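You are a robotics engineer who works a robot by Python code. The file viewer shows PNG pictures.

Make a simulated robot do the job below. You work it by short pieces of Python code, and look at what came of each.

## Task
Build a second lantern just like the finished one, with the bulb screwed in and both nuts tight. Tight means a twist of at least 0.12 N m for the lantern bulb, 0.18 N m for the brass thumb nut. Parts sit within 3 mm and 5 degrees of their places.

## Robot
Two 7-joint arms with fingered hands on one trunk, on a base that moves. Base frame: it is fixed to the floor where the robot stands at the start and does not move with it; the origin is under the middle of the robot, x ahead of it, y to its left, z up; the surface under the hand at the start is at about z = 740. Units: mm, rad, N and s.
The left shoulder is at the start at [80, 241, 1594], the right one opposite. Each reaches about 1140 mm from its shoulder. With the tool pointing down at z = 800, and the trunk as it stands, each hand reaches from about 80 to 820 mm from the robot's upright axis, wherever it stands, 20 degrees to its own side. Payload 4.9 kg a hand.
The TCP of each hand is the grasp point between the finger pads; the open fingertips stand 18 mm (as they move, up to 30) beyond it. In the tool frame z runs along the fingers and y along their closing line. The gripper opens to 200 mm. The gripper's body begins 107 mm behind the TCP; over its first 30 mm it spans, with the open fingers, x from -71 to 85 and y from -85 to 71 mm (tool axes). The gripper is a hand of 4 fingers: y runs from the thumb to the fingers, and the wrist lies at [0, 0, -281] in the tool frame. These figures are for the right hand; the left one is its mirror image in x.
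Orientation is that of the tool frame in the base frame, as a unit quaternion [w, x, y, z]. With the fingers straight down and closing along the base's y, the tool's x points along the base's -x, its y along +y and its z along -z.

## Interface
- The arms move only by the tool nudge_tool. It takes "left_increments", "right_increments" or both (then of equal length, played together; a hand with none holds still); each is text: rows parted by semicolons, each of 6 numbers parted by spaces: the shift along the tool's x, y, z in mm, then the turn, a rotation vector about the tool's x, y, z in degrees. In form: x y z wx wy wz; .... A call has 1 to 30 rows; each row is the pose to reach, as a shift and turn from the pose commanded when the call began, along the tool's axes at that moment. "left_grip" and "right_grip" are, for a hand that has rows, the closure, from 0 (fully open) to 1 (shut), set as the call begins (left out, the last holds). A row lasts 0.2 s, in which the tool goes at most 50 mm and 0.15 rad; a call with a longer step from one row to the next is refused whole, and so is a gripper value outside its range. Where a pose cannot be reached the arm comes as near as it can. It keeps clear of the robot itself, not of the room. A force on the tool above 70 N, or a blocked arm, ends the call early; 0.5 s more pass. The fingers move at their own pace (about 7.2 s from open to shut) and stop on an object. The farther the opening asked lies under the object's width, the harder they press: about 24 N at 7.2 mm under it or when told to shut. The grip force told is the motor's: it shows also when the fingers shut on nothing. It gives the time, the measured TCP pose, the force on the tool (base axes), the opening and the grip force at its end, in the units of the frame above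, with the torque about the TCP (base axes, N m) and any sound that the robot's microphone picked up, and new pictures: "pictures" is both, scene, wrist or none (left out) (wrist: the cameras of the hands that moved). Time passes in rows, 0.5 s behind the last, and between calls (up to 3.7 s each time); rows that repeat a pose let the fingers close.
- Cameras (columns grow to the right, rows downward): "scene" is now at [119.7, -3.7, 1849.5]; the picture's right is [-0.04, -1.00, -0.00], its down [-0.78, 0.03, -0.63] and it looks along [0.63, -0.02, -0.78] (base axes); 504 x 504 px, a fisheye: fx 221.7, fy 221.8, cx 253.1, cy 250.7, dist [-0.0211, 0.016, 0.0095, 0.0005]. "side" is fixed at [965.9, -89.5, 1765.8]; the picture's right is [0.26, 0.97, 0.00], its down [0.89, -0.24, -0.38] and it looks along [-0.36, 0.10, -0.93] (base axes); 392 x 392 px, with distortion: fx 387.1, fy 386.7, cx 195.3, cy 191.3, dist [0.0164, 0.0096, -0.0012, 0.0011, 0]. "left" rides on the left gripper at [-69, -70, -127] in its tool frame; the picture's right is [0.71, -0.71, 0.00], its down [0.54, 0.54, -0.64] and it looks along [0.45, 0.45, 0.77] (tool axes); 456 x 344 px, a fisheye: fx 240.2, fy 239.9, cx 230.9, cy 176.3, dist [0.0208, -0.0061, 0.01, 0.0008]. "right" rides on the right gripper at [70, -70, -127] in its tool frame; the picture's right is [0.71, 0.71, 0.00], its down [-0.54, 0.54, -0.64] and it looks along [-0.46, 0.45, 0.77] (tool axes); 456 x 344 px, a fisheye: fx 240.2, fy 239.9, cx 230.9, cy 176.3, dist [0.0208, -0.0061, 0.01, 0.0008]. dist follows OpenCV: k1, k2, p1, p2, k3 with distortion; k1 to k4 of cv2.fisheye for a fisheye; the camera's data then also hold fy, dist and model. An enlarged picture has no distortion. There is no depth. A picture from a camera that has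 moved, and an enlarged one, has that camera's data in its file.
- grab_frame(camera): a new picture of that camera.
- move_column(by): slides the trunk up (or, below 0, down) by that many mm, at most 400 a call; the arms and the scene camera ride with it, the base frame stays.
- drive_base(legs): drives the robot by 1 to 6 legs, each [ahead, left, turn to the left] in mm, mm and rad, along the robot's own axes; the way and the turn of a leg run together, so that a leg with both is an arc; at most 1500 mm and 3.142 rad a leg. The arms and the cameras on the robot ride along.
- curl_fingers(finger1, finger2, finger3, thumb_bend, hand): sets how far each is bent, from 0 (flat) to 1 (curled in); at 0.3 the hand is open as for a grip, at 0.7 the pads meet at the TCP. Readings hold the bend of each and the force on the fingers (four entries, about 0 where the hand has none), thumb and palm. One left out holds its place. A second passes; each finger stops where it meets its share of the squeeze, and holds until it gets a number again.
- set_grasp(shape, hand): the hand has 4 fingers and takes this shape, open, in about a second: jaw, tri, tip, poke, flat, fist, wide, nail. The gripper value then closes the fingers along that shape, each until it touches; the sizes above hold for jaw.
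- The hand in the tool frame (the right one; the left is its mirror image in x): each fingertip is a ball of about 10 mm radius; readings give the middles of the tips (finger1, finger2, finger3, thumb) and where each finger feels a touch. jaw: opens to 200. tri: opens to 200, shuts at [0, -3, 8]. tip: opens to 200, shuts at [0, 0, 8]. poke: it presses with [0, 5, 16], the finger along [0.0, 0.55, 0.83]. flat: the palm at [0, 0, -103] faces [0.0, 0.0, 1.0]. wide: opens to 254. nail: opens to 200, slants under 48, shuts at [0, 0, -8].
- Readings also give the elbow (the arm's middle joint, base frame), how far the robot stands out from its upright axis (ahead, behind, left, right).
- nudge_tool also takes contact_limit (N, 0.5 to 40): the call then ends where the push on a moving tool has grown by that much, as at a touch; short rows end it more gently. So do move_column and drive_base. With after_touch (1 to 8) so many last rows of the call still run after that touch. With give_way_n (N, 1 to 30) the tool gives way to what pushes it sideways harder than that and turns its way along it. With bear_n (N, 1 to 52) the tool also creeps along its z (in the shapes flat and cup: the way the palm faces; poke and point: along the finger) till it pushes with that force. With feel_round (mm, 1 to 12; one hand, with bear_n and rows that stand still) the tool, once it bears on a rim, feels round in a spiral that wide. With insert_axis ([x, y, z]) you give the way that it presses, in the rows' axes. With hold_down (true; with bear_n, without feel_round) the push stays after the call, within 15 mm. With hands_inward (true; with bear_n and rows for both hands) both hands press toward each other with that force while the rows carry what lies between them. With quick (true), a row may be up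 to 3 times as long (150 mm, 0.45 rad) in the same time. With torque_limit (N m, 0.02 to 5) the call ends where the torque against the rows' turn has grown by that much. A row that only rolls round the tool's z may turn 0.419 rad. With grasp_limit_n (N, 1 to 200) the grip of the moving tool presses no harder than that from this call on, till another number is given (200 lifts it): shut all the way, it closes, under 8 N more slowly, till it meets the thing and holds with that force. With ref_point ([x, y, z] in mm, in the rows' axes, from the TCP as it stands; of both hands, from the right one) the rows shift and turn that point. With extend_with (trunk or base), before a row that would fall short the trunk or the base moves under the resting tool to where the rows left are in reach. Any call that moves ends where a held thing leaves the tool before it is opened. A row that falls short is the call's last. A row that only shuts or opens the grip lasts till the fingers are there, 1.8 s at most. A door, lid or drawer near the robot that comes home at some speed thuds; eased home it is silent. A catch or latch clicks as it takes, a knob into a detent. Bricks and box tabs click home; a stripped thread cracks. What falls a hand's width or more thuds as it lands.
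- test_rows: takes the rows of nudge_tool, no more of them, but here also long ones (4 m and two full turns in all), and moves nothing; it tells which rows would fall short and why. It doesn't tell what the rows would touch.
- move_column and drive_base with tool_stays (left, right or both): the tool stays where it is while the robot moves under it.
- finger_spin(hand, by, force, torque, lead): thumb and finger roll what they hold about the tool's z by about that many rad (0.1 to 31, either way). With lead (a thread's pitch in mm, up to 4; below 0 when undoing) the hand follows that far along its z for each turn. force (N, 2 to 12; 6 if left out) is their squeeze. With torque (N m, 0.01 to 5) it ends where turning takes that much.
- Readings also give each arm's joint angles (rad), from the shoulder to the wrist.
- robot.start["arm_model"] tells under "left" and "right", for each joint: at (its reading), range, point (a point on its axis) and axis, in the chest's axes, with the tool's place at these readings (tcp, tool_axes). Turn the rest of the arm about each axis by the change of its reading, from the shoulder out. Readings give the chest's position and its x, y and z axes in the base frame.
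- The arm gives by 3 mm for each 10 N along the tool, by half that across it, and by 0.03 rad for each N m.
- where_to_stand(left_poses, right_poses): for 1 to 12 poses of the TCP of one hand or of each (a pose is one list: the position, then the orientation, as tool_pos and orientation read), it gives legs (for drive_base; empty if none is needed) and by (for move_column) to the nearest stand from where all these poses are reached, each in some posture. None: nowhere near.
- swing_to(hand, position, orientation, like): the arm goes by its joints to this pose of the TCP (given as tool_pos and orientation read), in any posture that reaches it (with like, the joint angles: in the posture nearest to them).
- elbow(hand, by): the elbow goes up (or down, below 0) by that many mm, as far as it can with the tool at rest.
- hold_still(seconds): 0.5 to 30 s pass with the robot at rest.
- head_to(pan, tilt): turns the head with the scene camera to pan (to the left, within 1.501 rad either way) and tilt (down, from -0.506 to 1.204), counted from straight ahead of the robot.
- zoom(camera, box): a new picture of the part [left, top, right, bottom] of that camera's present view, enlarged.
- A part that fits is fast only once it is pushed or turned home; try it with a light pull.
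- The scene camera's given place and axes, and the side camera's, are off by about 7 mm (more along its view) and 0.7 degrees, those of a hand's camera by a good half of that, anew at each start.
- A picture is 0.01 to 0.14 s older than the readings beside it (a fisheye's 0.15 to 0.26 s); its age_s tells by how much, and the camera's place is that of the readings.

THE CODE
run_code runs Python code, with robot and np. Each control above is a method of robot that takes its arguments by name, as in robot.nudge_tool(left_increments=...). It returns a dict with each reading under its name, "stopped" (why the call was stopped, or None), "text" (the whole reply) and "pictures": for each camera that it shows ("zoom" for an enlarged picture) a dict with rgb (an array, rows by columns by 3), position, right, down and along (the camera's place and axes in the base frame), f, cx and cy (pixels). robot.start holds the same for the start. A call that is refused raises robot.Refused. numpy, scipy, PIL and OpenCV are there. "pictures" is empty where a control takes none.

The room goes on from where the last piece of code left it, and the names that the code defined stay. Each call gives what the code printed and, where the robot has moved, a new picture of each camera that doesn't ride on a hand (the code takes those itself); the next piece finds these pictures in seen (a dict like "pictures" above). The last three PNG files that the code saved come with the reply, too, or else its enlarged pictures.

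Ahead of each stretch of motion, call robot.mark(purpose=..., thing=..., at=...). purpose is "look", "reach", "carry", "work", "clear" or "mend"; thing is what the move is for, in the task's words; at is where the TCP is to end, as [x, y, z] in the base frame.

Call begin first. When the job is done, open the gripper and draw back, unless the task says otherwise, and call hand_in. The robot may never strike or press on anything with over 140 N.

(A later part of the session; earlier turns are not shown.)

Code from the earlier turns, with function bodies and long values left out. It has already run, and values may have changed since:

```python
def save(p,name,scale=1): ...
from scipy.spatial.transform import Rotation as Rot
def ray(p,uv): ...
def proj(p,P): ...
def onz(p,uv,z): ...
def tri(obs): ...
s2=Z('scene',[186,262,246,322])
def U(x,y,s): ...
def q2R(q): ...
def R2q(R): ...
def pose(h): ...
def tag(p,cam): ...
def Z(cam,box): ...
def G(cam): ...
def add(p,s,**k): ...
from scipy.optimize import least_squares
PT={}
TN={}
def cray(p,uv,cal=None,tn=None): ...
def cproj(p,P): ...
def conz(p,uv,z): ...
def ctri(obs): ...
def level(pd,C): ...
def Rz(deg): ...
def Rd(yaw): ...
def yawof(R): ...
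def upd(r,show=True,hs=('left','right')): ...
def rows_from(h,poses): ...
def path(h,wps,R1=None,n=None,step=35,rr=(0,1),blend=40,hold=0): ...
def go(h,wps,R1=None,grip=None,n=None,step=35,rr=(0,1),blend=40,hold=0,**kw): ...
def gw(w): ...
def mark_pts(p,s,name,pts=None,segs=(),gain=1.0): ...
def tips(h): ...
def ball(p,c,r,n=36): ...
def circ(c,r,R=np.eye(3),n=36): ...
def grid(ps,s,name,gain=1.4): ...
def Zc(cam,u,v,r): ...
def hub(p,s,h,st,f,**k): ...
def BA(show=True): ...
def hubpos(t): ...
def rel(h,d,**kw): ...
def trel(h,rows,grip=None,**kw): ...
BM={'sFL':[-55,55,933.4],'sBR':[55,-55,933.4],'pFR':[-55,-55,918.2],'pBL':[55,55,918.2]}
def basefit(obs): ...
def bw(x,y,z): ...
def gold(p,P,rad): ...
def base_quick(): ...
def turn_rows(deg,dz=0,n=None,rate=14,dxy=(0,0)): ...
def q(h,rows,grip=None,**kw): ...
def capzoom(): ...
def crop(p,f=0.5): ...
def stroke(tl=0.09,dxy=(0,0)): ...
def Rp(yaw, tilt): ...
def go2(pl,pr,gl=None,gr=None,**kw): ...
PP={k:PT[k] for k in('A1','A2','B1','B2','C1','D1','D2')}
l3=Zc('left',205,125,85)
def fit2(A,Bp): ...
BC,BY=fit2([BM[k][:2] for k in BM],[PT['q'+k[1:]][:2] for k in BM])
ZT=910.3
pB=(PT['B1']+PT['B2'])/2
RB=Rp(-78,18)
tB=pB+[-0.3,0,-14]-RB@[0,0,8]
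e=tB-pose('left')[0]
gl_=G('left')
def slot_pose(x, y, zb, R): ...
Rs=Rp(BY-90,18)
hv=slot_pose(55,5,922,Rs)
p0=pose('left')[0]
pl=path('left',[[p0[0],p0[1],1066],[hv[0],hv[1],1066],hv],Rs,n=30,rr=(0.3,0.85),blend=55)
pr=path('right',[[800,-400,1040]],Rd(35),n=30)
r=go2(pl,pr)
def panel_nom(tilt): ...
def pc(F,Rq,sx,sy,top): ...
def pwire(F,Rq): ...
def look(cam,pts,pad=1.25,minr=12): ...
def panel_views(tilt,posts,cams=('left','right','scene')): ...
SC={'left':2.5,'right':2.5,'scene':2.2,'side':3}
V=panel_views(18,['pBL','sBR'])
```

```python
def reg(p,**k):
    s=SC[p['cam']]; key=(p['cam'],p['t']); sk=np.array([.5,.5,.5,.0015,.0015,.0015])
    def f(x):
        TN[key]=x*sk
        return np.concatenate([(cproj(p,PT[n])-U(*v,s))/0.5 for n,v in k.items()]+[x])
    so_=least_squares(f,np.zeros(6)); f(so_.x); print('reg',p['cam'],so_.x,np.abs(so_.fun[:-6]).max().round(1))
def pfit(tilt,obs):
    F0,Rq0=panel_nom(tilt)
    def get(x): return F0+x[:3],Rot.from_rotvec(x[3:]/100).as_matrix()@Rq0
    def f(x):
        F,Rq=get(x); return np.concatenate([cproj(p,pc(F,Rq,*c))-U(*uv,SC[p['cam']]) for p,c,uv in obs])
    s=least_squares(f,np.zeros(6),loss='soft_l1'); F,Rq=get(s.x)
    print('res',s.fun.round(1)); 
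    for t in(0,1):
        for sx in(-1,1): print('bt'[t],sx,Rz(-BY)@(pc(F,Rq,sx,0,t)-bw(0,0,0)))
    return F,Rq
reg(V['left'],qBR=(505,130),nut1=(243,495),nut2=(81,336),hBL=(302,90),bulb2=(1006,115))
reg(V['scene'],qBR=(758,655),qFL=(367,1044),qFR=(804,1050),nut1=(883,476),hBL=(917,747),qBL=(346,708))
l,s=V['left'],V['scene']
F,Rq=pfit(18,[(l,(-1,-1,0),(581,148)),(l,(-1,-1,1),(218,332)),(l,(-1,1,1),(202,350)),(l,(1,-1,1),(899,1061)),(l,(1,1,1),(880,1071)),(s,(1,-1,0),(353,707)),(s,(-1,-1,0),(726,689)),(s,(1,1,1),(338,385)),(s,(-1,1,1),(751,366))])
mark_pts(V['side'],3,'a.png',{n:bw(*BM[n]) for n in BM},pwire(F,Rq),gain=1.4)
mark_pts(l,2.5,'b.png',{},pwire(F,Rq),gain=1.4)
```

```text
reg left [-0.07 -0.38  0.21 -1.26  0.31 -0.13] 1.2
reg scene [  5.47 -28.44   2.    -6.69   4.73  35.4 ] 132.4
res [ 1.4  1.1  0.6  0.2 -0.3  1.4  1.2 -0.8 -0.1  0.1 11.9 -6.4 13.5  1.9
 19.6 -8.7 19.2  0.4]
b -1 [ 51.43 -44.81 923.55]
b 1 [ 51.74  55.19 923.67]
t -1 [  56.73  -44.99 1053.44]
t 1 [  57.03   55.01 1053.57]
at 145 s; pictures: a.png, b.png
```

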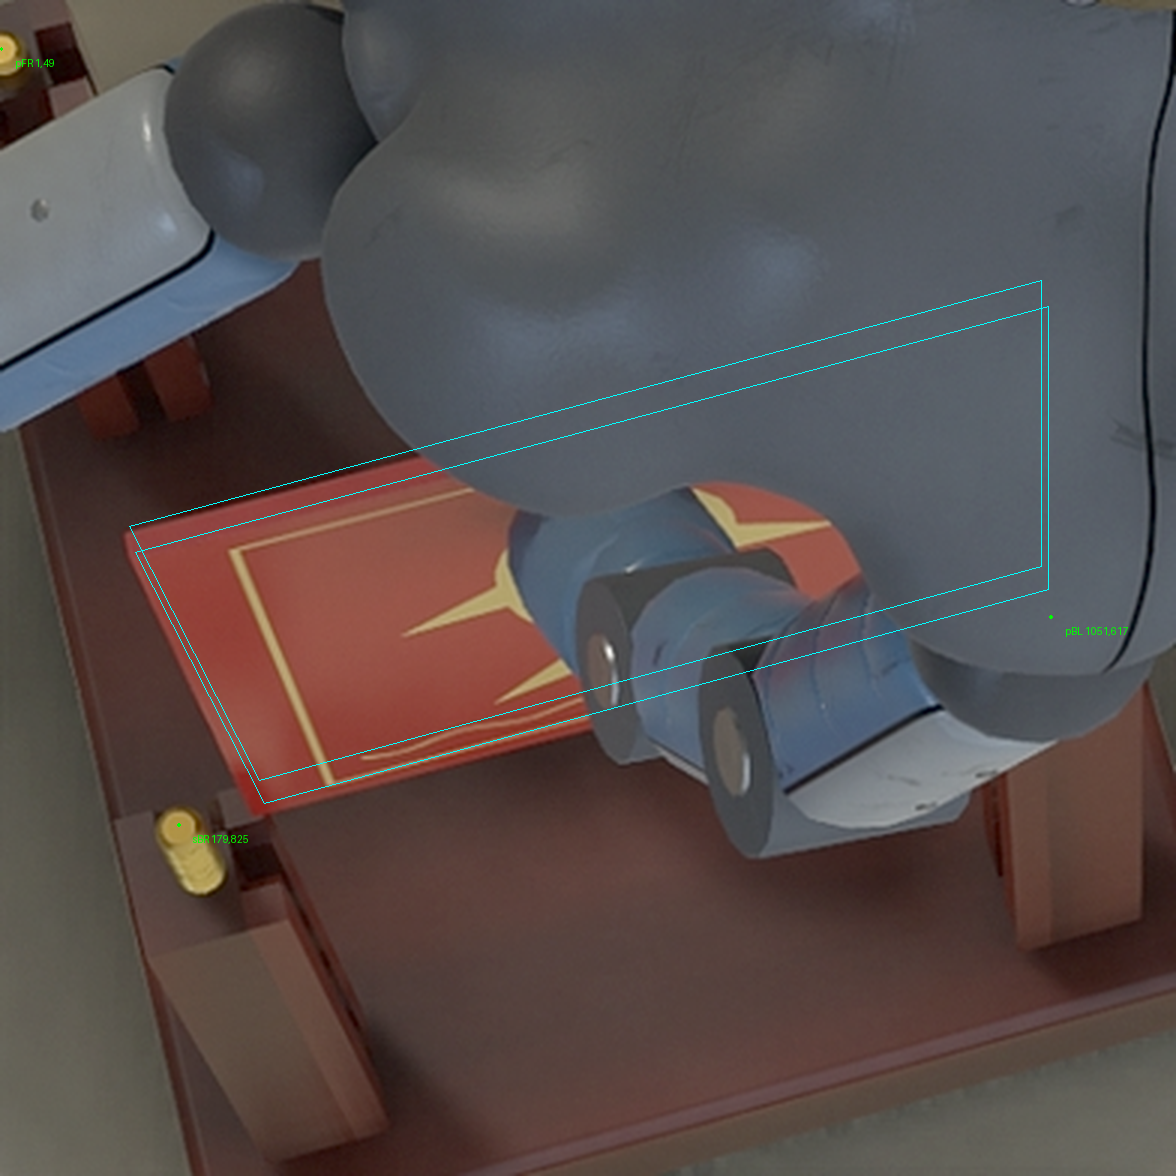

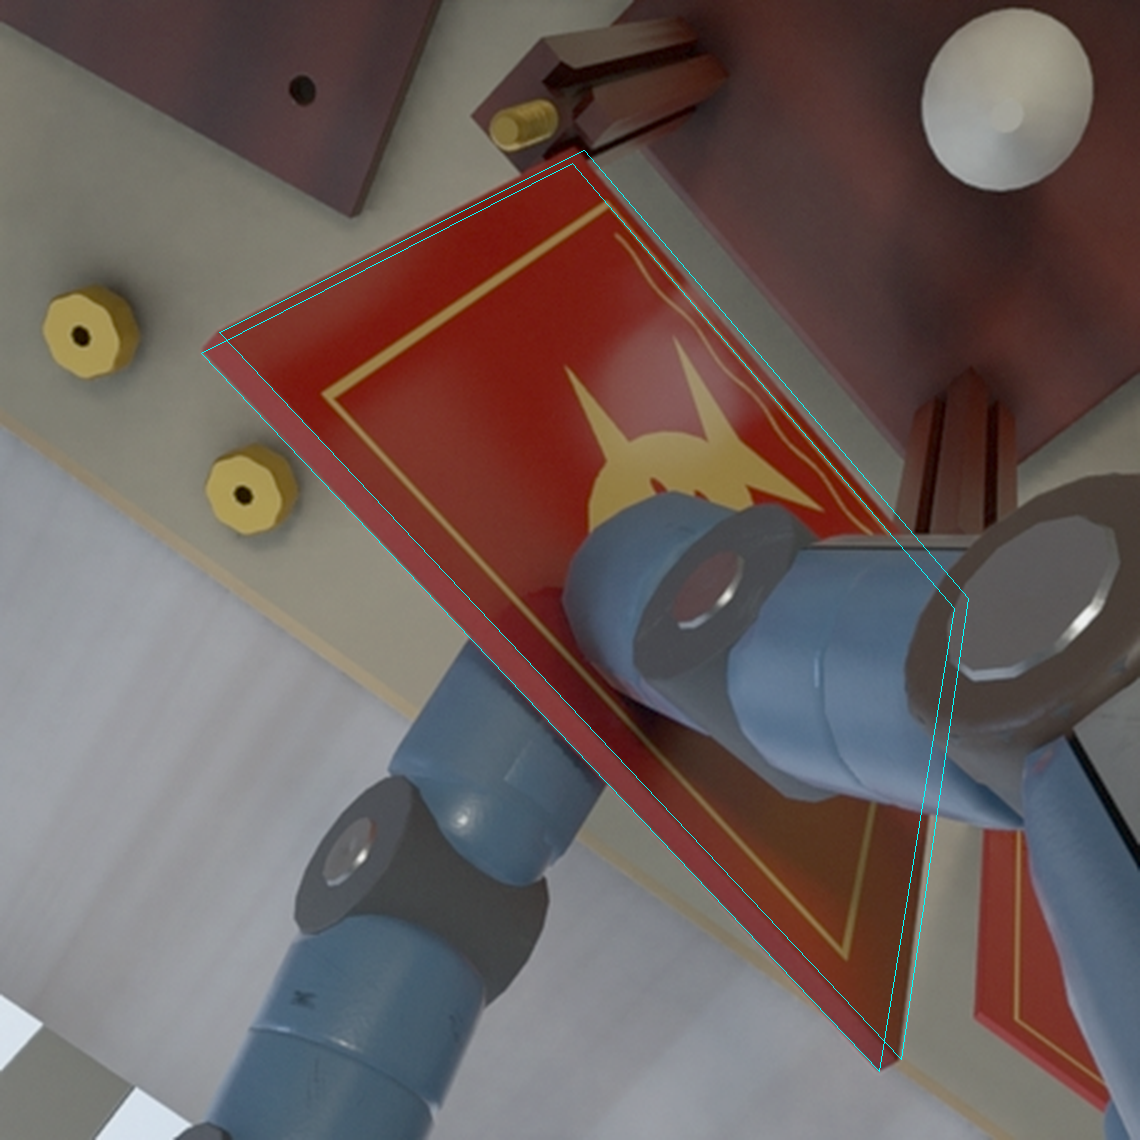

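```python
reg(V['scene'],qBR=(758,655),qFL=(367,1044),qFR=(804,1050),nut2=(883,476),hBL=(917,747),qBL=(346,708))
d=V['side']; reg(d,qBR=(178,828),qFR=(3,51))
F,Rq=pfit(18,[(l,(-1,-1,0),(581,148)),(l,(-1,-1,1),(218,332)),(l,(-1,1,1),(202,350)),(l,(1,-1,1),(899,1061)),(l,(1,1,1),(880,1071)),(s,(1,-1,0),(353,707)),(s,(-1,-1,0),(726,689)),(s,(1,1,1),(338,385)),(s,(-1,1,1),(751,366)),(d,(-1,-1,1),(123,536)),(d,(-1,1,0),(259,816))])
print(ctri([(l,U(581,148,2.5)),(s,U(726,689,2.2))]),ctri([(l,U(218,332,2.5)),(d,U(123,536,3))]),ctri([(l,U(202,350,2.5)),(s,U(751,366,2.2))]))
```

```text
reg scene [-0.67 -0.13 -0.1  -0.44  0.25  0.64] 1.1
reg side [-0.06  0.05  0.02  0.08  0.19  0.34] 0.4
res [-1.3  0.4  0.2 -0.6 -0.8  0.6  0.2 -2.  -1.1 -1.2 -1.7  0.2 -0.9  0.1
  0.1 -1.3 -1.1 -1.2  1.6 -2.8 -0.1 -0.9]
b -1 [ 52.1  -45.78 923.59]
b 1 [ 52.76  54.22 923.09]
t -1 [  56.63  -45.16 1053.51]
t 1 [  57.28   54.84 1053.01]
(array([ 734.94, -134.65,  925.03]), [0.33, 0.33]) (array([ 740.91, -134.47, 1052.73]), [0.3, 0.3]) (array([ 744.55, -134.72, 1050.81]), [0.2, 0.2])
at 145 s; pictures: none, as the robot has not moved
```

```python
def align(F,Rq,x,y,z,yaw,n=4,hold=1,**kw):
    Ft=bw(x,y,z); Rt=Rd(BY+yaw); dR=Rt@Rq.T; p,R=pose('left')
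    return go('left',[Ft+dR@(p-F)],dR@R,n=n,hold=hold,**kw)
def inhand(F,Rq):
    p,R=pose('left'); return R.T@(F-p),R.T@Rq
IH=inhand(F,Rq)
def panel_nom(tilt):
    p,R=pose('left')
    if IH is not None: return p+R@IH[0],R@IH[1]
    Rq=R@Rot.from_euler('y',tilt,degrees=True).as_matrix()
    return p+R@[0,0,8]+Rq@[0,0,116],Rq
r=align(F,Rq,55,0,918.5,-90)
def foot_views(posts,cams=('left','side','scene')):
    F,Rq=panel_nom(0); pts=[pc(F,Rq,sx,0,0) for sx in(-1,1)]+[bw(*BM[n]) for n in posts]+[bw(*BM[n][:2],ZT-5) for n in posts]
    V={c:look(c,pts,1.3) for c in cams}
    for c,nm in zip(cams,'abc'):
        mark_pts(V[c],SC[c],nm+'.png',{},gain=1.5)
        print(c,{n:((cproj(V[c],PT['q'+n[1:]])+.5)*SC[c]-.5).round().tolist() for n in posts})
    return V
V=foot_views(['pBL','sBR'])
```

```text
t 146.7 stopped: None
left [ 737.7  -86.1 1041.5] yaw -89.68 z [  34.9 -308.8 -950.5] F [0.6, -0.6, -0.4] M [0.03, 0.01, -0.02] w 0.8 gf 16.2 [0.0, 14.4, 0.0, 0.1, 14.4, 0.0]
  left_touch : [None, [0.2, 1.8, 5.8], None, [-0.1, -1.3, 6.4]]
  left joints allow a turn about the tool's z of : [3.84, -3.316]
left {'pBL': [918.0, 1020.0], 'sBR': [163.0, 211.0]}
side {'pBL': [1038.0, 459.0], 'sBR': [137.0, 674.0]}
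scene {'pBL': [345.0, 567.0], 'sBR': [758.0, 514.0]}
at 147 s; pictures: scene, side, a.png, b.png, c.png
```

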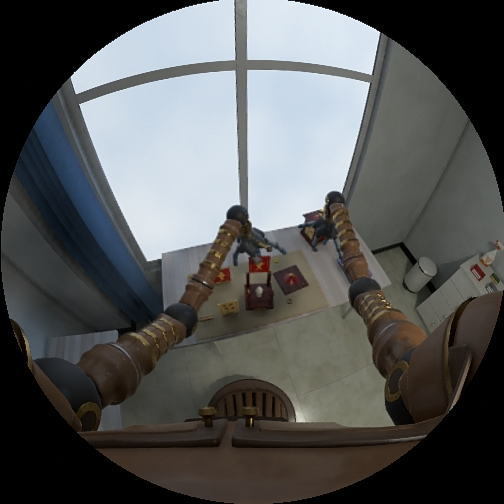

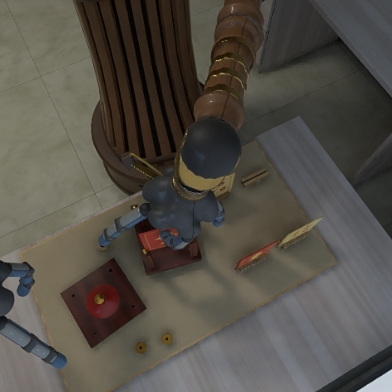

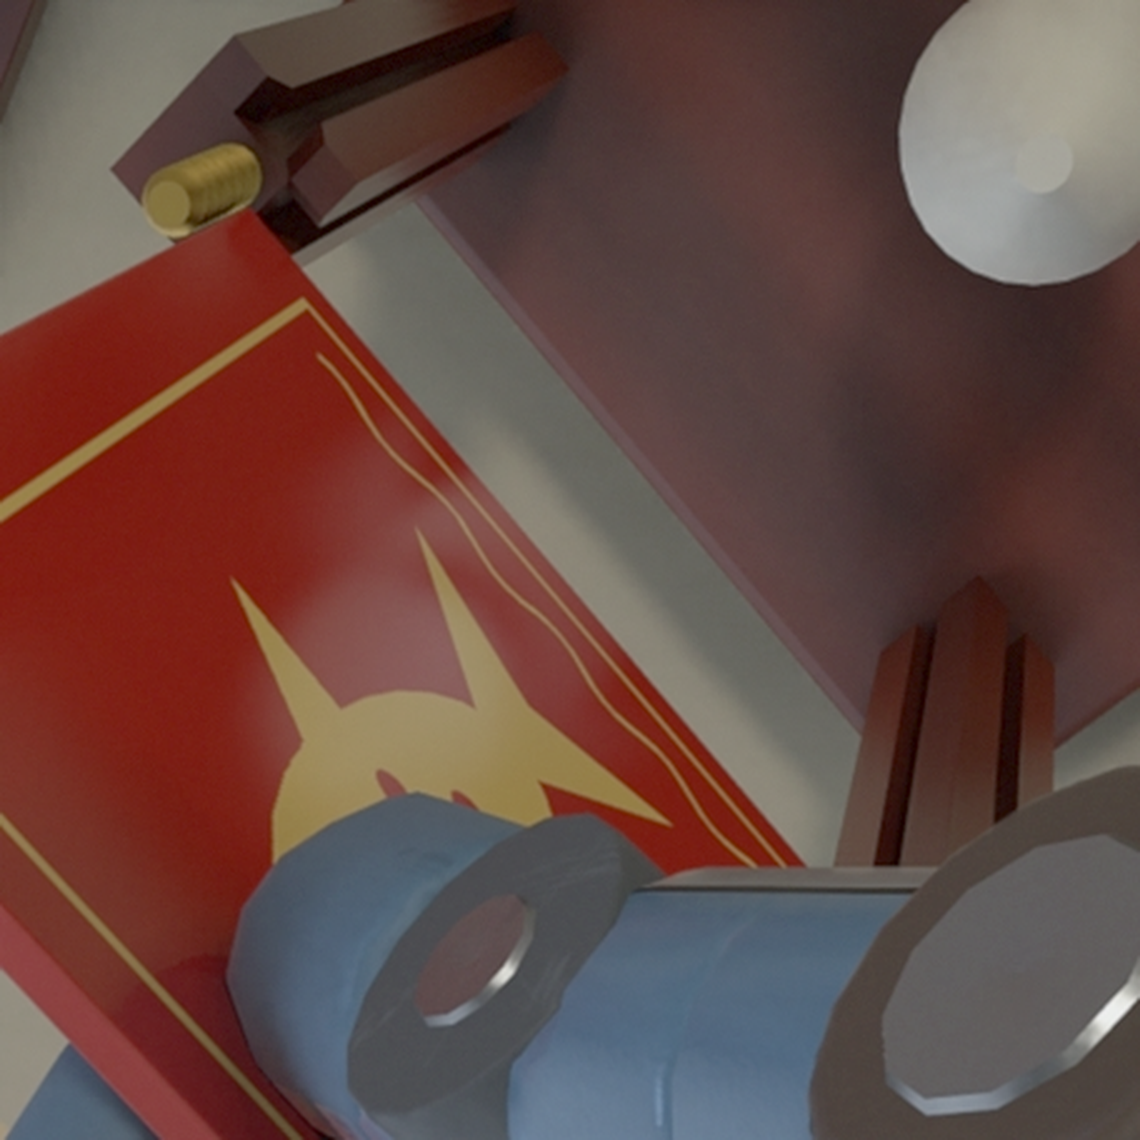

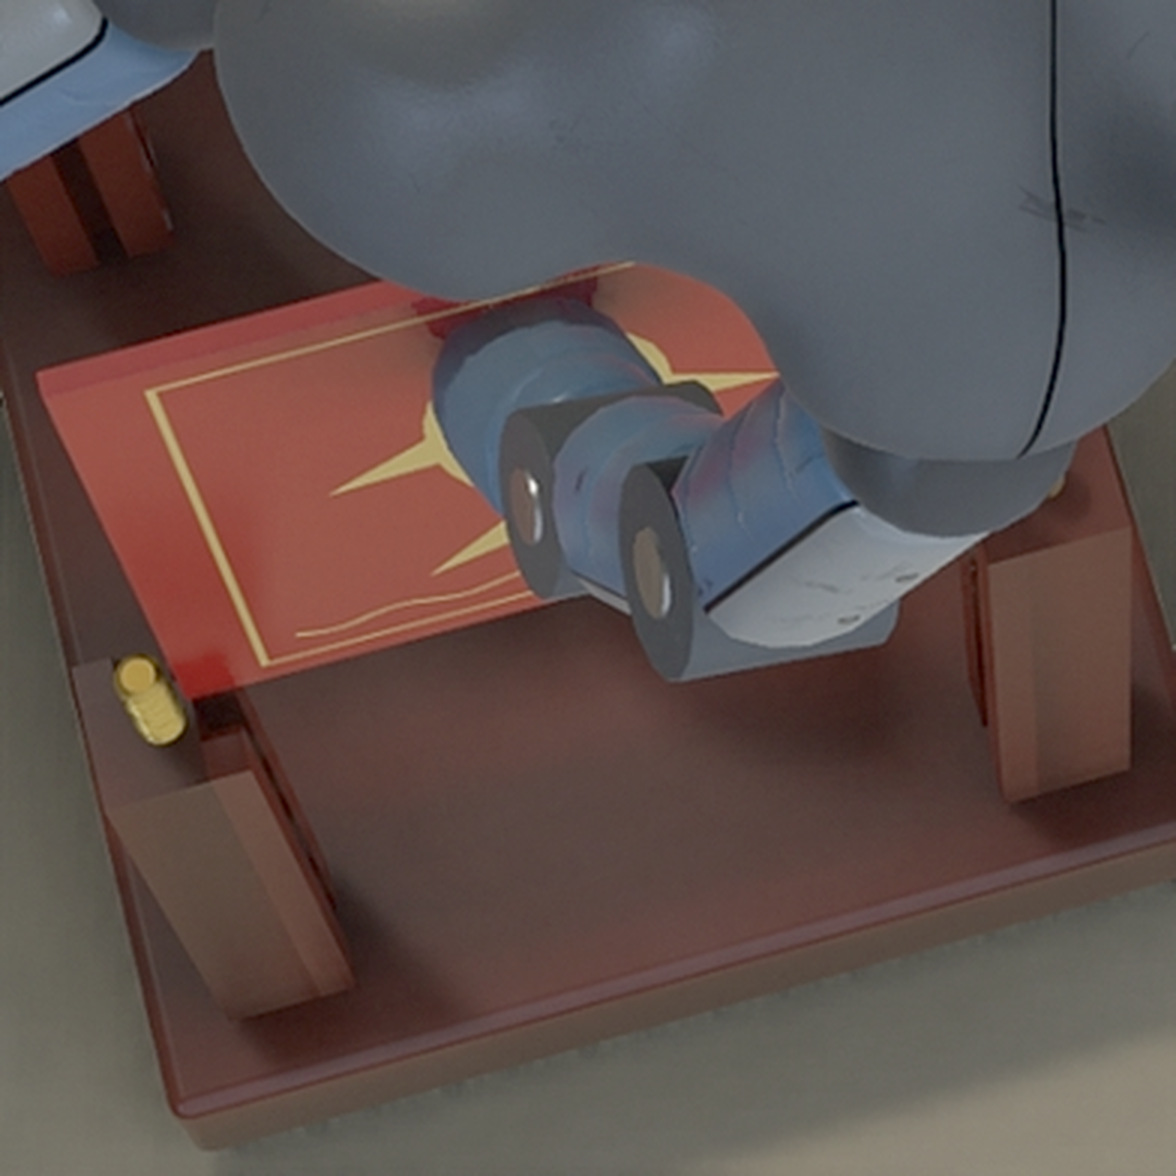

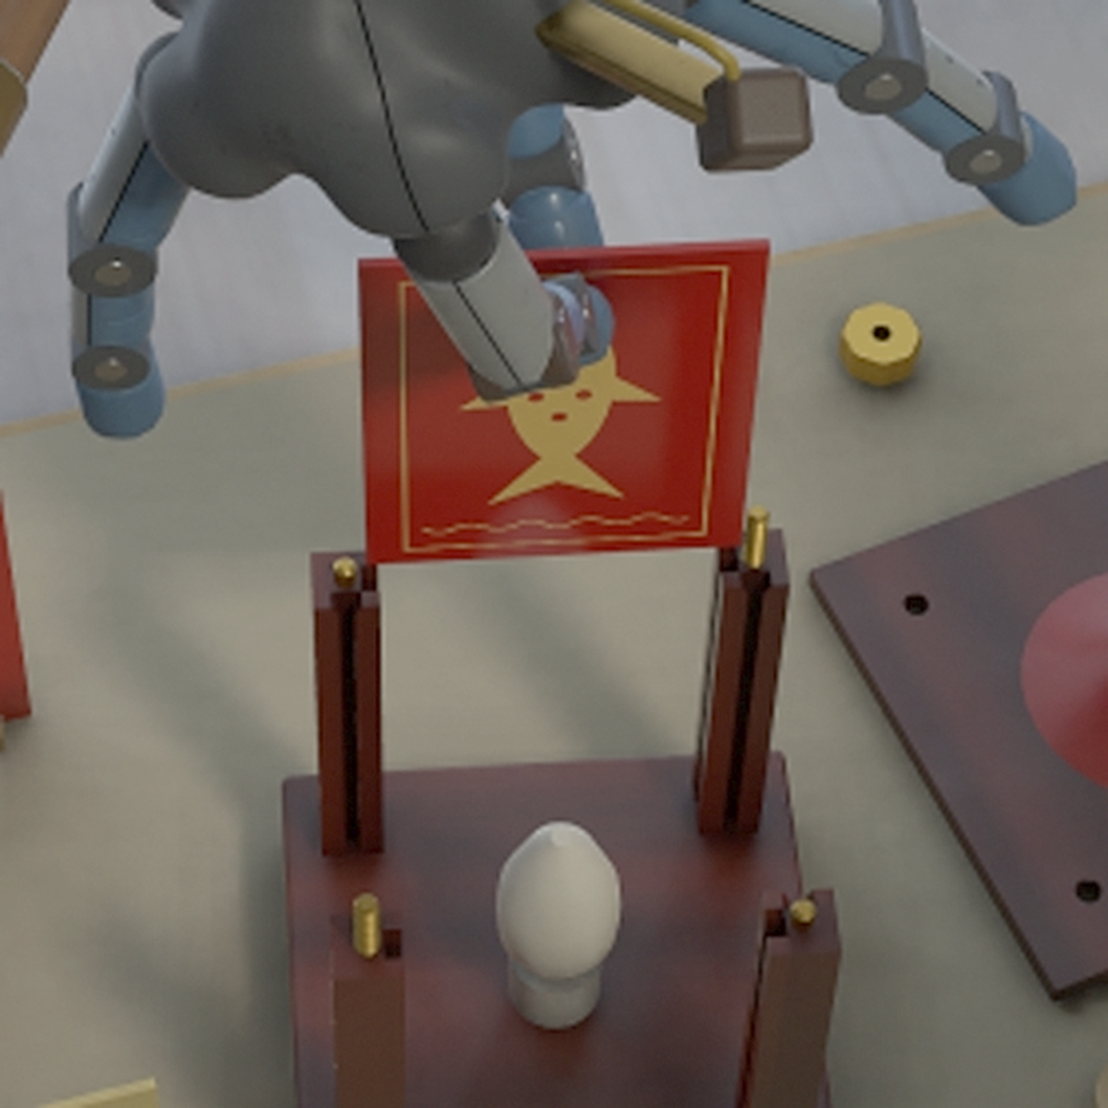

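```python
l,s,d=V['left'],V['scene'],V['side']
reg(l,qBR=(168,202),bulb2=(1044,162)); reg(d,qBR=(138,676)); reg(s,qBR=(758,513),qBL=(345,566),qFL=(366,902),qFR=(803,908),nut2=(881,333),hBL=(916,604),bulb2=(560,837))
F,Rq=pfit(18,[(l,(-1,-1,0),(250,208)),(s,(1,-1,0),(368,564)),(s,(-1,-1,0),(741,546)),(s,(1,1,1),(358,259)),(s,(-1,1,1),(770,239)),(d,(-1,-1,1),(38,372)),(d,(-1,1,0),(185,702))])
```

```text
reg left [ 0.7   1.07  1.13 -1.37  0.02  0.86] 1.3
reg side [-0.05 -0.    0.01 -0.01  0.14 -0.01] 0.0
reg scene [-0.23 -0.01 -0.05 -0.3   0.16  0.34] 1.0
res [-0.5 -0.7 -0.4  0.6 -0.4  0.4  0.4 -0.6 -0.8 -0.2 -0.2 -0.4  0.9  0.5]
b -1 [ 54.88 -50.96 919.15]
b 1 [ 55.49  49.03 918.66]
t -1 [  54.35  -50.31 1049.15]
t 1 [  54.96   49.69 1048.65]
at 147 s; pictures: none, as the robot has not moved
```

```python
def enter(F,Rq,x,y,yaw,z_end=899,cl=3):
    global IH
    IH=inhand(F,Rq); Rt=Rd(BY+yaw); dR=Rt@Rq.T; p,R=pose('left')
    z0=F[2]-1; zs=[z0,z0-1]+list(np.arange(z0-3,z_end,-2.5))+[z_end]
    ps=[(bw(x,y,z)+dR@(p-F),dR@R) for z in zs]
    return upd(robot.nudge_tool(left_increments=rows_from('left',ps),contact_limit=cl),hs=('left',))
r=enter(F,Rq,55,0,-90)
V=foot_views(['pBL','sBR'],('left','scene'))
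```

```text
t 149.0 stopped: None
left [ 738.8  -87.7 1022.3] yaw -89.15 z [  33.7 -305.8 -951.5] F [0.2, -0.8, 0.5] M [0.0, 0.02, 0.01] w 0.8 gf 15.5 [0.0, 14.3, 0.0, 0.0, 14.3, 0.1]
  left_touch : [None, [0.4, 1.2, 7.0], None, [0.7, -0.4, 7.6]]
  left joints allow a turn about the tool's z of : [3.84, -2.793]
left {'pBL': [924.0, 1015.0], 'sBR': [178.0, 211.0]}
scene {'pBL': [345.0, 557.0], 'sBR': [758.0, 505.0]}
at 149 s; pictures: scene, side, a.png, b.png
```

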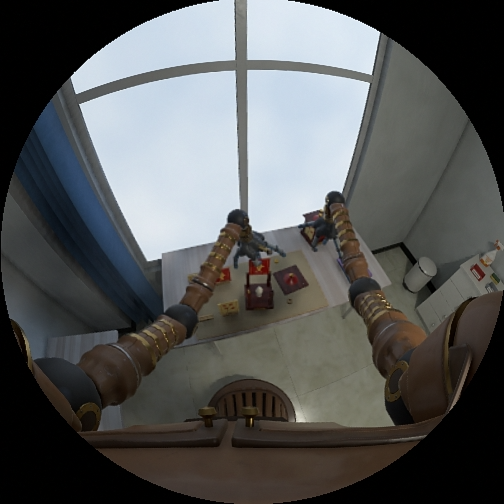

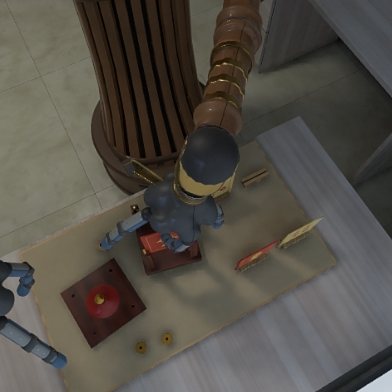

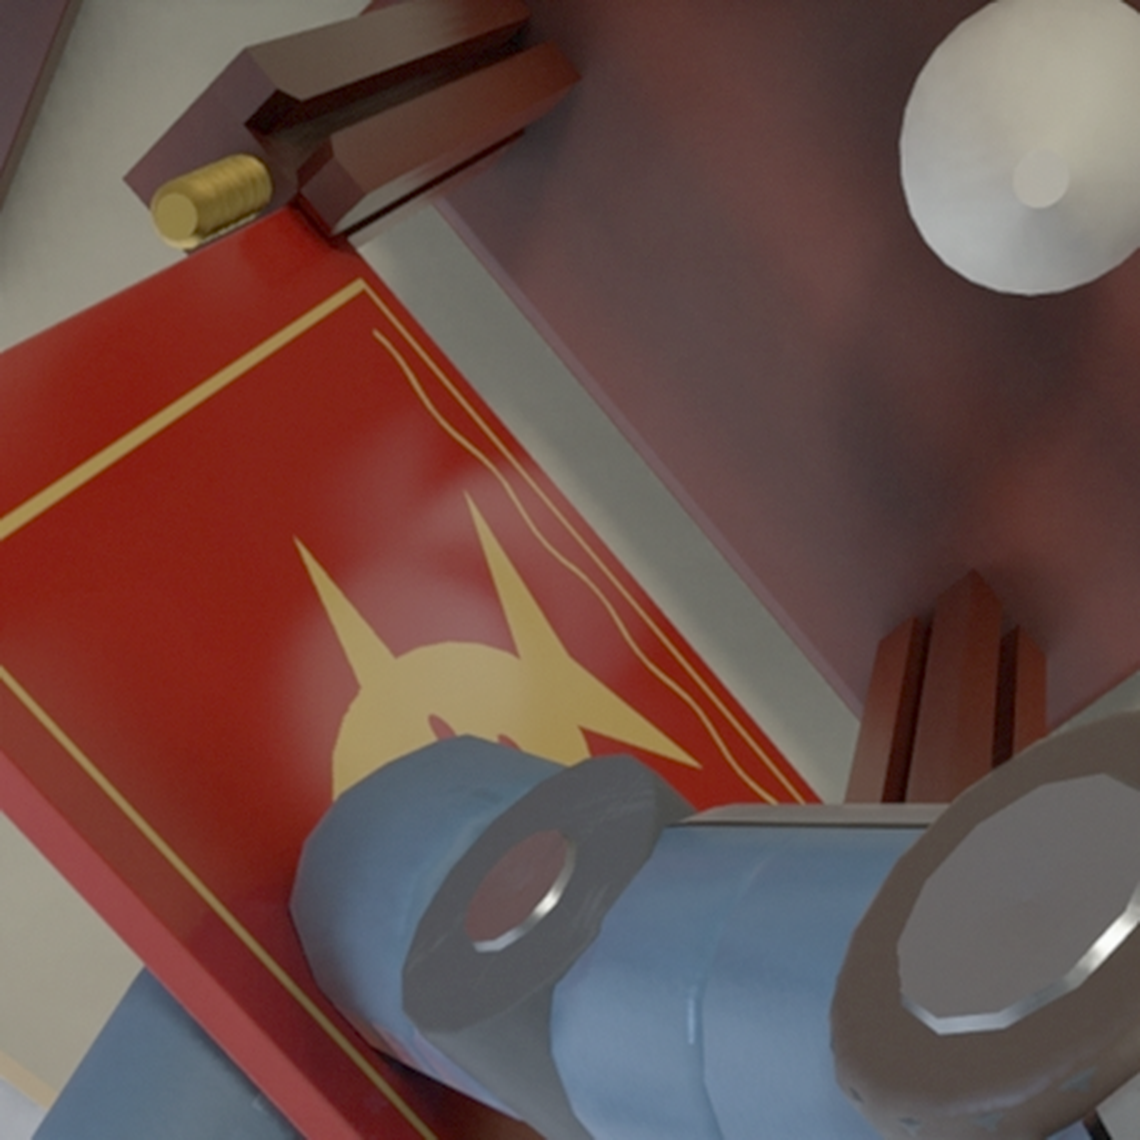

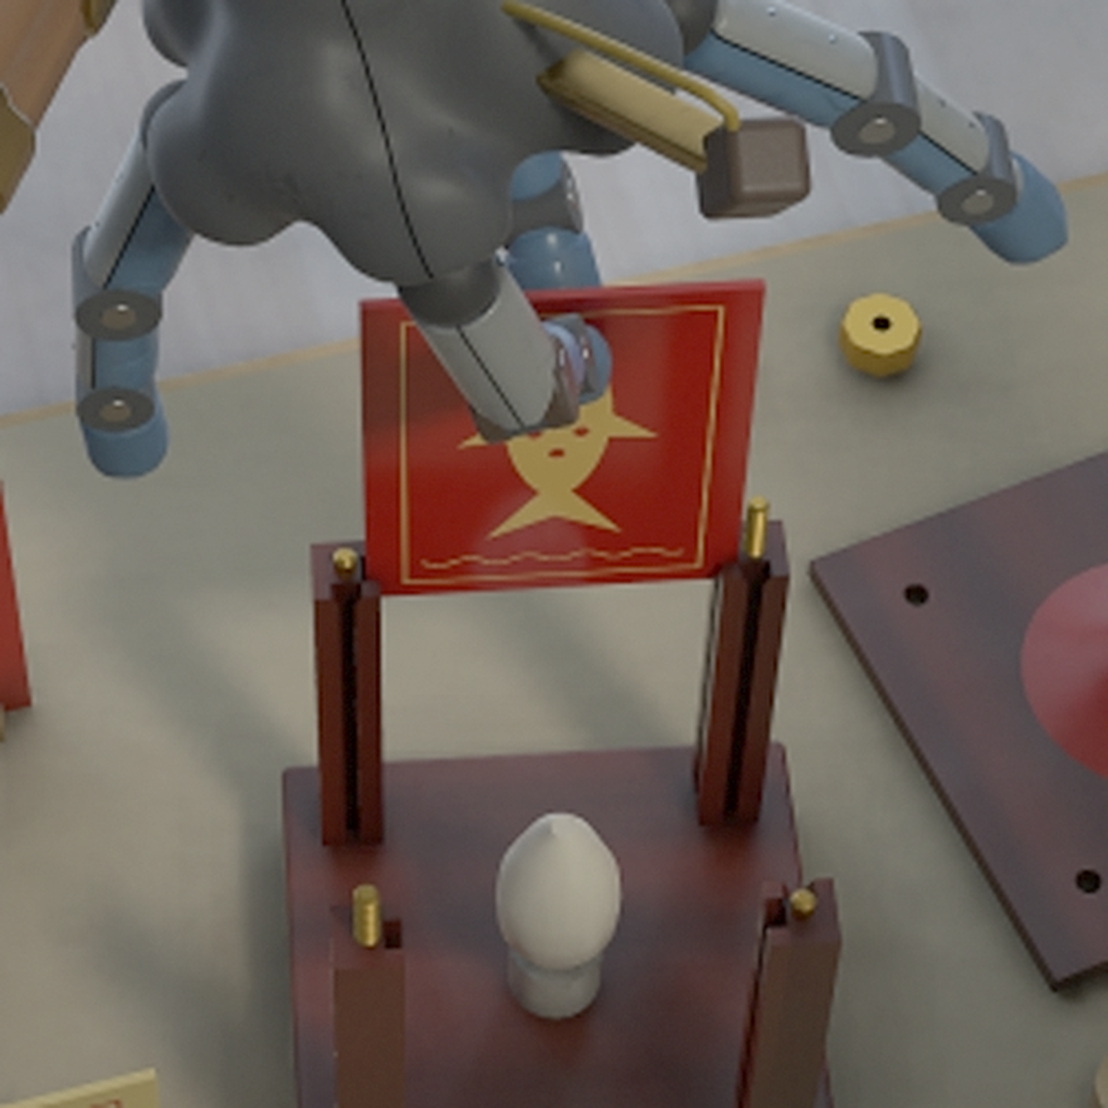

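```python
def slide(dz=126,cl=4):
    p,R=pose('left'); zs=list(np.arange(5,dz-14,5))+list(np.arange(dz-13,dz+.1,2.5))
    r=upd(robot.nudge_tool(left_increments=rows_from('left',[(p-[0,0,z],R) for z in zs]),contact_limit=cl),hs=('left',))
    print('foot',Rz(-BY)@(panel_nom(0)[0]-bw(0,0,0))); return r
r=slide()
def frame_views(cams=('left','scene')):
    pts=[bw(x,y,z) for x in(-64,64) for y in(-64,64) for z in(779,932)]; V={}
    for c,nm in zip(cams,'abc'):
        V[c]=look(c,pts,1.1) if c in('scene','side') else G(c); mark_pts(V[c],SC[c],nm+'.png',{n:bw(*BM[n]) for n in BM},gain=1.5)
    return V
V=frame_views()
```

```text
t 155.1 stopped: stopped in row 28 (left hand): the force on the tool changed by as much as was asked; the commanded pose now lies on the row's line, as far along as the tool got
left [740.4 -86.8 902.9] yaw -89.15 z [  33.7 -305.8 -951.5] F [-0.5, 0.9, 0.6] M [0.0, -0.02, 0.02] w 0.9 gf 15.9 [0.0, 15.2, 0.0, 0.0, 15.3, 0.0]
  left_touch : [None, [0.3, 2.1, 6.6], None, [0.1, -0.5, 6.8]]
  left joints allow a turn about the tool's z of : [3.665, -2.793]
  stopped in row 28 (left hand) : the force on the tool changed by as much as was asked; the commanded pose now lies on the row's line, as far along as the tool got
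foot [ 57.39  -1.3  780.28]
at 155 s; pictures: scene, side, a.png, b.png
```

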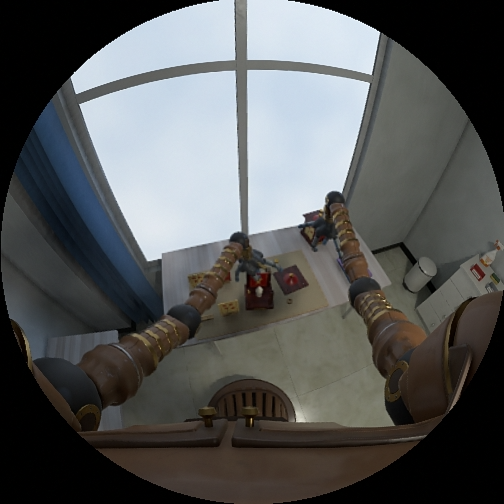

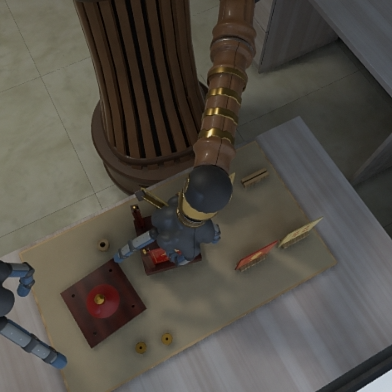

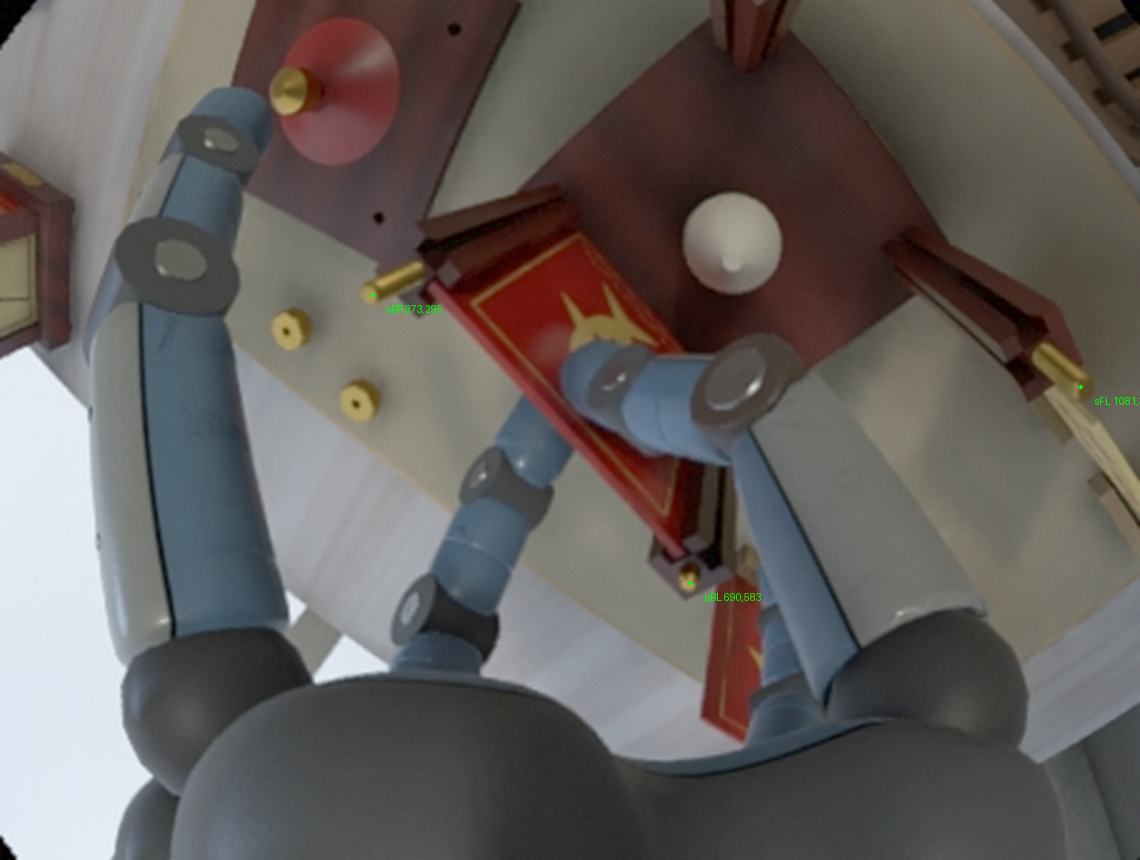

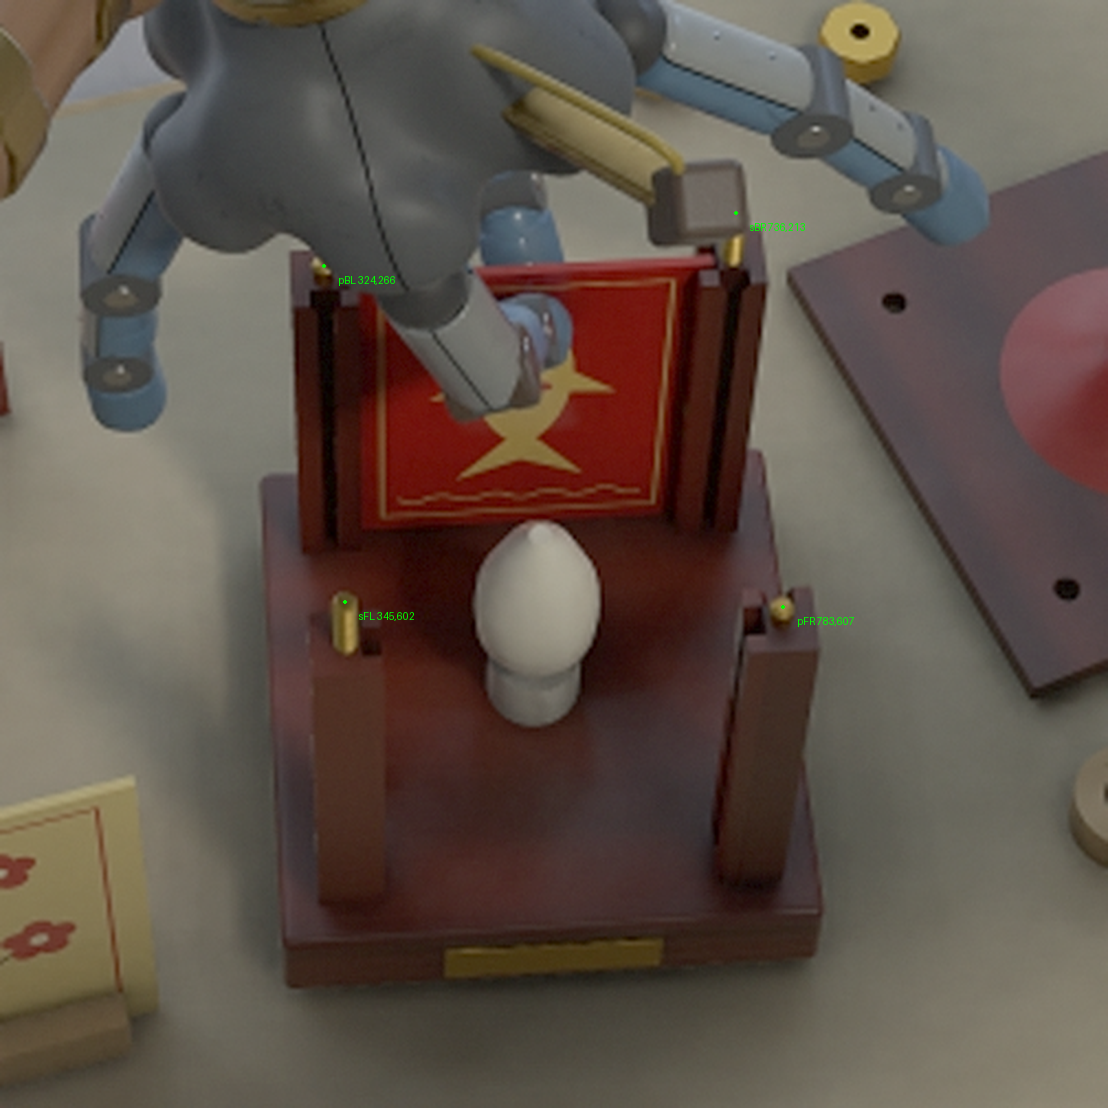

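```python
def hand_spheres(h,w,shape='tip'):
    S=[]
    def chain(e,pts):
        for (a,b_) in zip(pts[:-1],pts[1:]):
            for t in np.linspace(0,1,6):
                v=np.array(a)*(1-t)+np.array(b_)*t; S.append([e[0]*v[0],e[1]*v[0],v[1],v[2]])
    act=[(58,-115,13),(66+.135*w,-45-.05*w,13),(38+.35*w,-5-.06*w,11),(w/2+10,8,10.5)]
    for e in((0,1),(0,-1)): chain(e,act)
    for e in((1,0),(-1,0)):
        if shape=='tip':
            chain(e,[(58,-115,13),(103,-63,13),(129,-32,11),(146,-13,11)]); chain(e,[(58,-115,13),(95,-57,13),(112,-20,11),(119,6,11)])
        else: chain(e,act)
    for a in np.arange(0,360,30): S.append([42*np.cos(np.radians(a)),42*np.sin(np.radians(a)),-133,30])
    S.append([74 if h=='right' else -74,-74,-135,18])
    return np.array(S,float)
BOX={}
def set_frame_boxes():
    for n,v in BM.items():
        BOX['post'+n]=(bw(v[0],v[1],845),BY,[9,9,65.5]); BOX['pin'+n]=(bw(v[0],v[1],(v[2]+ZT)/2),BY,[3,3,(v[2]-ZT)/2])
    BOX['base']=(bw(0,0,763),BY,[75,75,17]); BOX['bulb']=(bw(0,0,822),BY,[17,17,42])
set_frame_boxes()
PT['C2']=PT['C1']+Rz(12)@[0,100,0]
for n in 'ACD': BOX[n]=((PT[n+'1']+PT[n+'2'])/2-[0,0,65],12,[2,50,65]); 
for n in 'ABCD': BOX['stand'+n]=((PT[n+'1']+PT[n+'2'])/2-[0,0,120],12,[14,40,10])
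BOX['mat']=(np.array([750,0,700.]),12,[400,900,47]); BOX['roof']=(np.array([*PT['knob'][:2],752]),20,[85,85,5]); BOX['knob']=(np.array([*PT['knob'][:2],778]),20,[12,12,25])
def clear(h,ps,w,skip=(),shape='tip',k=4):
    S=hand_spheres(h,w,shape); out={}
    for i,(p,R) in enumerate(ps):
        X=p+S[:,:3]@R.T
        for n,(c,y,hs) in BOX.items():
            if n in skip: continue
            d=(np.linalg.norm(np.maximum(np.abs((X-c)@Rz(y))-hs,0),axis=1)-S[:,3]).min()
            if n not in out or d<out[n][0]: out[n]=(round(float(d),1),i)
    print(sorted(out.items(),key=lambda t:t[1][0])[:k])
pA=(PT['A1']+PT['A2'])/2; RA=Rp(-78,45); tA=pA+[-0.3,0,-13]-RA@[0,0,8]; p0=pose('left')[0]
pl=path('left',[p0+[0,0,95],tA+[0,8,135],tA+[0,0,22]],RA,rr=(0.2,0.8),blend=60,step=32)
clear('left',pl,24); clear('left',[(tA,RA)],24,skip=['A'])
RsA=Rp(BY,45); clear('left',[(slot_pose(0,-55,z,RsA),RsA) for z in(900,850,800,780)],24,skip=['A'])
print(len(pl),robot.test_rows(left_increments=rows_from('left',pl[::2]+[(tA,RA),(tA+[0,0,200],RA),(slot_pose(0,-55,945,RsA),RsA),(slot_pose(0,-55,780,RsA),RsA)]))['text'])
```

```text
[('A', (11.2, 18)), ('standB', (19.6, 18)), ('bulb', (27.1, 0)), ('pinsFL', (33.7, 18))]
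[('standB', (-2.4, 0)), ('pinsFL', (16.7, 0)), ('mat', (17.3, 0)), ('postsFL', (30.4, 0))]
[('postpFR', (10.6, 3)), ('pinpFR', (20.9, 0)), ('base', (23.9, 3)), ('bulb', (25.2, 3))]
19 every row is in reach
left fingertips at the last pose, as now bent (base frame): [[765.0, -144.0, 980.0], [683.0, -136.0, 897.0], [601.0, -144.0, 817.0], [683.0, -152.0, 897.0]]
at 155 s; pictures: scene, side
```

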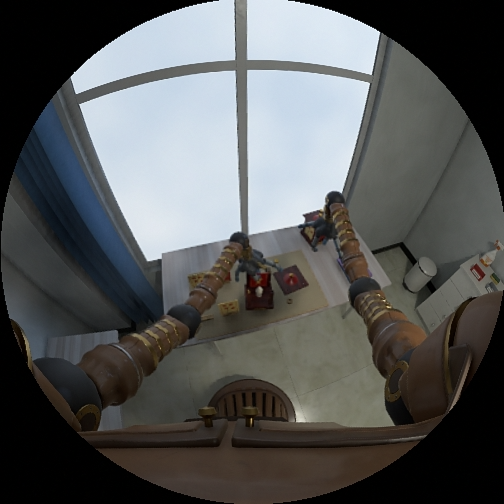

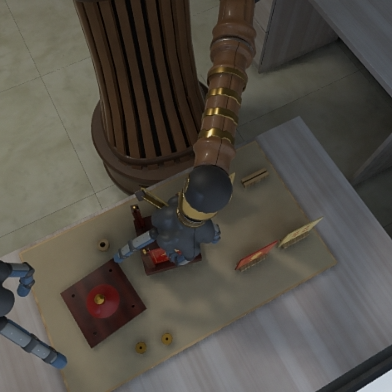

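```python
print('stand top',ctri([(l3,U(792,434,2.5)),(s2,U(478,884,2))]))
TA=40; RA=Rp(-78,TA); tA=pA+[-0.3,0,-13]-RA@[0,0,8]; RsA=Rp(BY,TA)
clear('left',[(tA,RA)],24,skip=['A']); clear('left',[(slot_pose(0,-55,z,RsA),RsA) for z in(900,850,800,780)],24,skip=['A'])
robot.mark(purpose='clear',thing='fish panel',at=list(p0+[0,0,80]))
r=q('left',[[0,0,0]],grip=gw(22))
BOX['back']=(bw(55,0,845),BY,[2,50,65])
robot.mark(purpose='reach',thing='blossom panel',at=list(tA))
pl=path('left',[p0+[0,0,95],tA+[0,8,135],tA+[0,0,22]],RA,rr=(0.2,0.8),blend=60,step=32); clear('left',pl,22,skip=['back'])
r=upd(robot.nudge_tool(left_increments=rows_from('left',pl)),hs=('left',)); print(r['left_fingertips'])
gl_=G('left'); mark_pts(gl_,2.5,'a.png',{k:PT[k] for k in list(PP)+['qFL']},gain=1.4)
s9=look('scene',[pA+[0,150,-130],bw(64,-64,930)],1.2); mark_pts(s9,2.2,'b.png',{},gain=1.4)
```

```text
stand top (array([577.7 , 157.67, 765.09]), [0.48, 0.48])
[('pinsFL', (6.6, 0)), ('standB', (8.2, 0)), ('postsFL', (21.1, 0)), ('mat', (27.9, 0))]
[('postpFR', (17.4, 1)), ('bulb', (25.3, 3)), ('pinpFR', (28.4, 1)), ('pinsFL', (28.8, 3))]
t 156.6 [739.2 -86.  902.2] yaw -89.2 F [0.2, -0.5, -1.0] M [0.01, -0.02, 0.0] w 22.2 [0.0, 0.0] [None, None]  []
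[('A', (10.3, 18)), ('pinsFL', (23.7, 18)), ('bulb', (26.4, 0)), ('standB', (30.2, 18))]
t 160.7 stopped: None
left [599.9  74.6 893.8] yaw -78.19 z [ 127.1 -628.4 -767.4] F [-0.1, 0.1, 0.4] M [0.02, -0.02, -0.02] w 22.2 gf 0.0 [0.0, 0.0, 0.1, 0.1, 0.0, 0.1]
  left joints allow a turn about the tool's z of : [3.142, -2.793]
[[-143.8, 0.7, -11.2], [0.4, 20.7, 7.9], [137.0, 0.4, -5.6], [-0.1, -21.3, 7.4]]
at 161 s; pictures: scene, side, a.png, b.png
```

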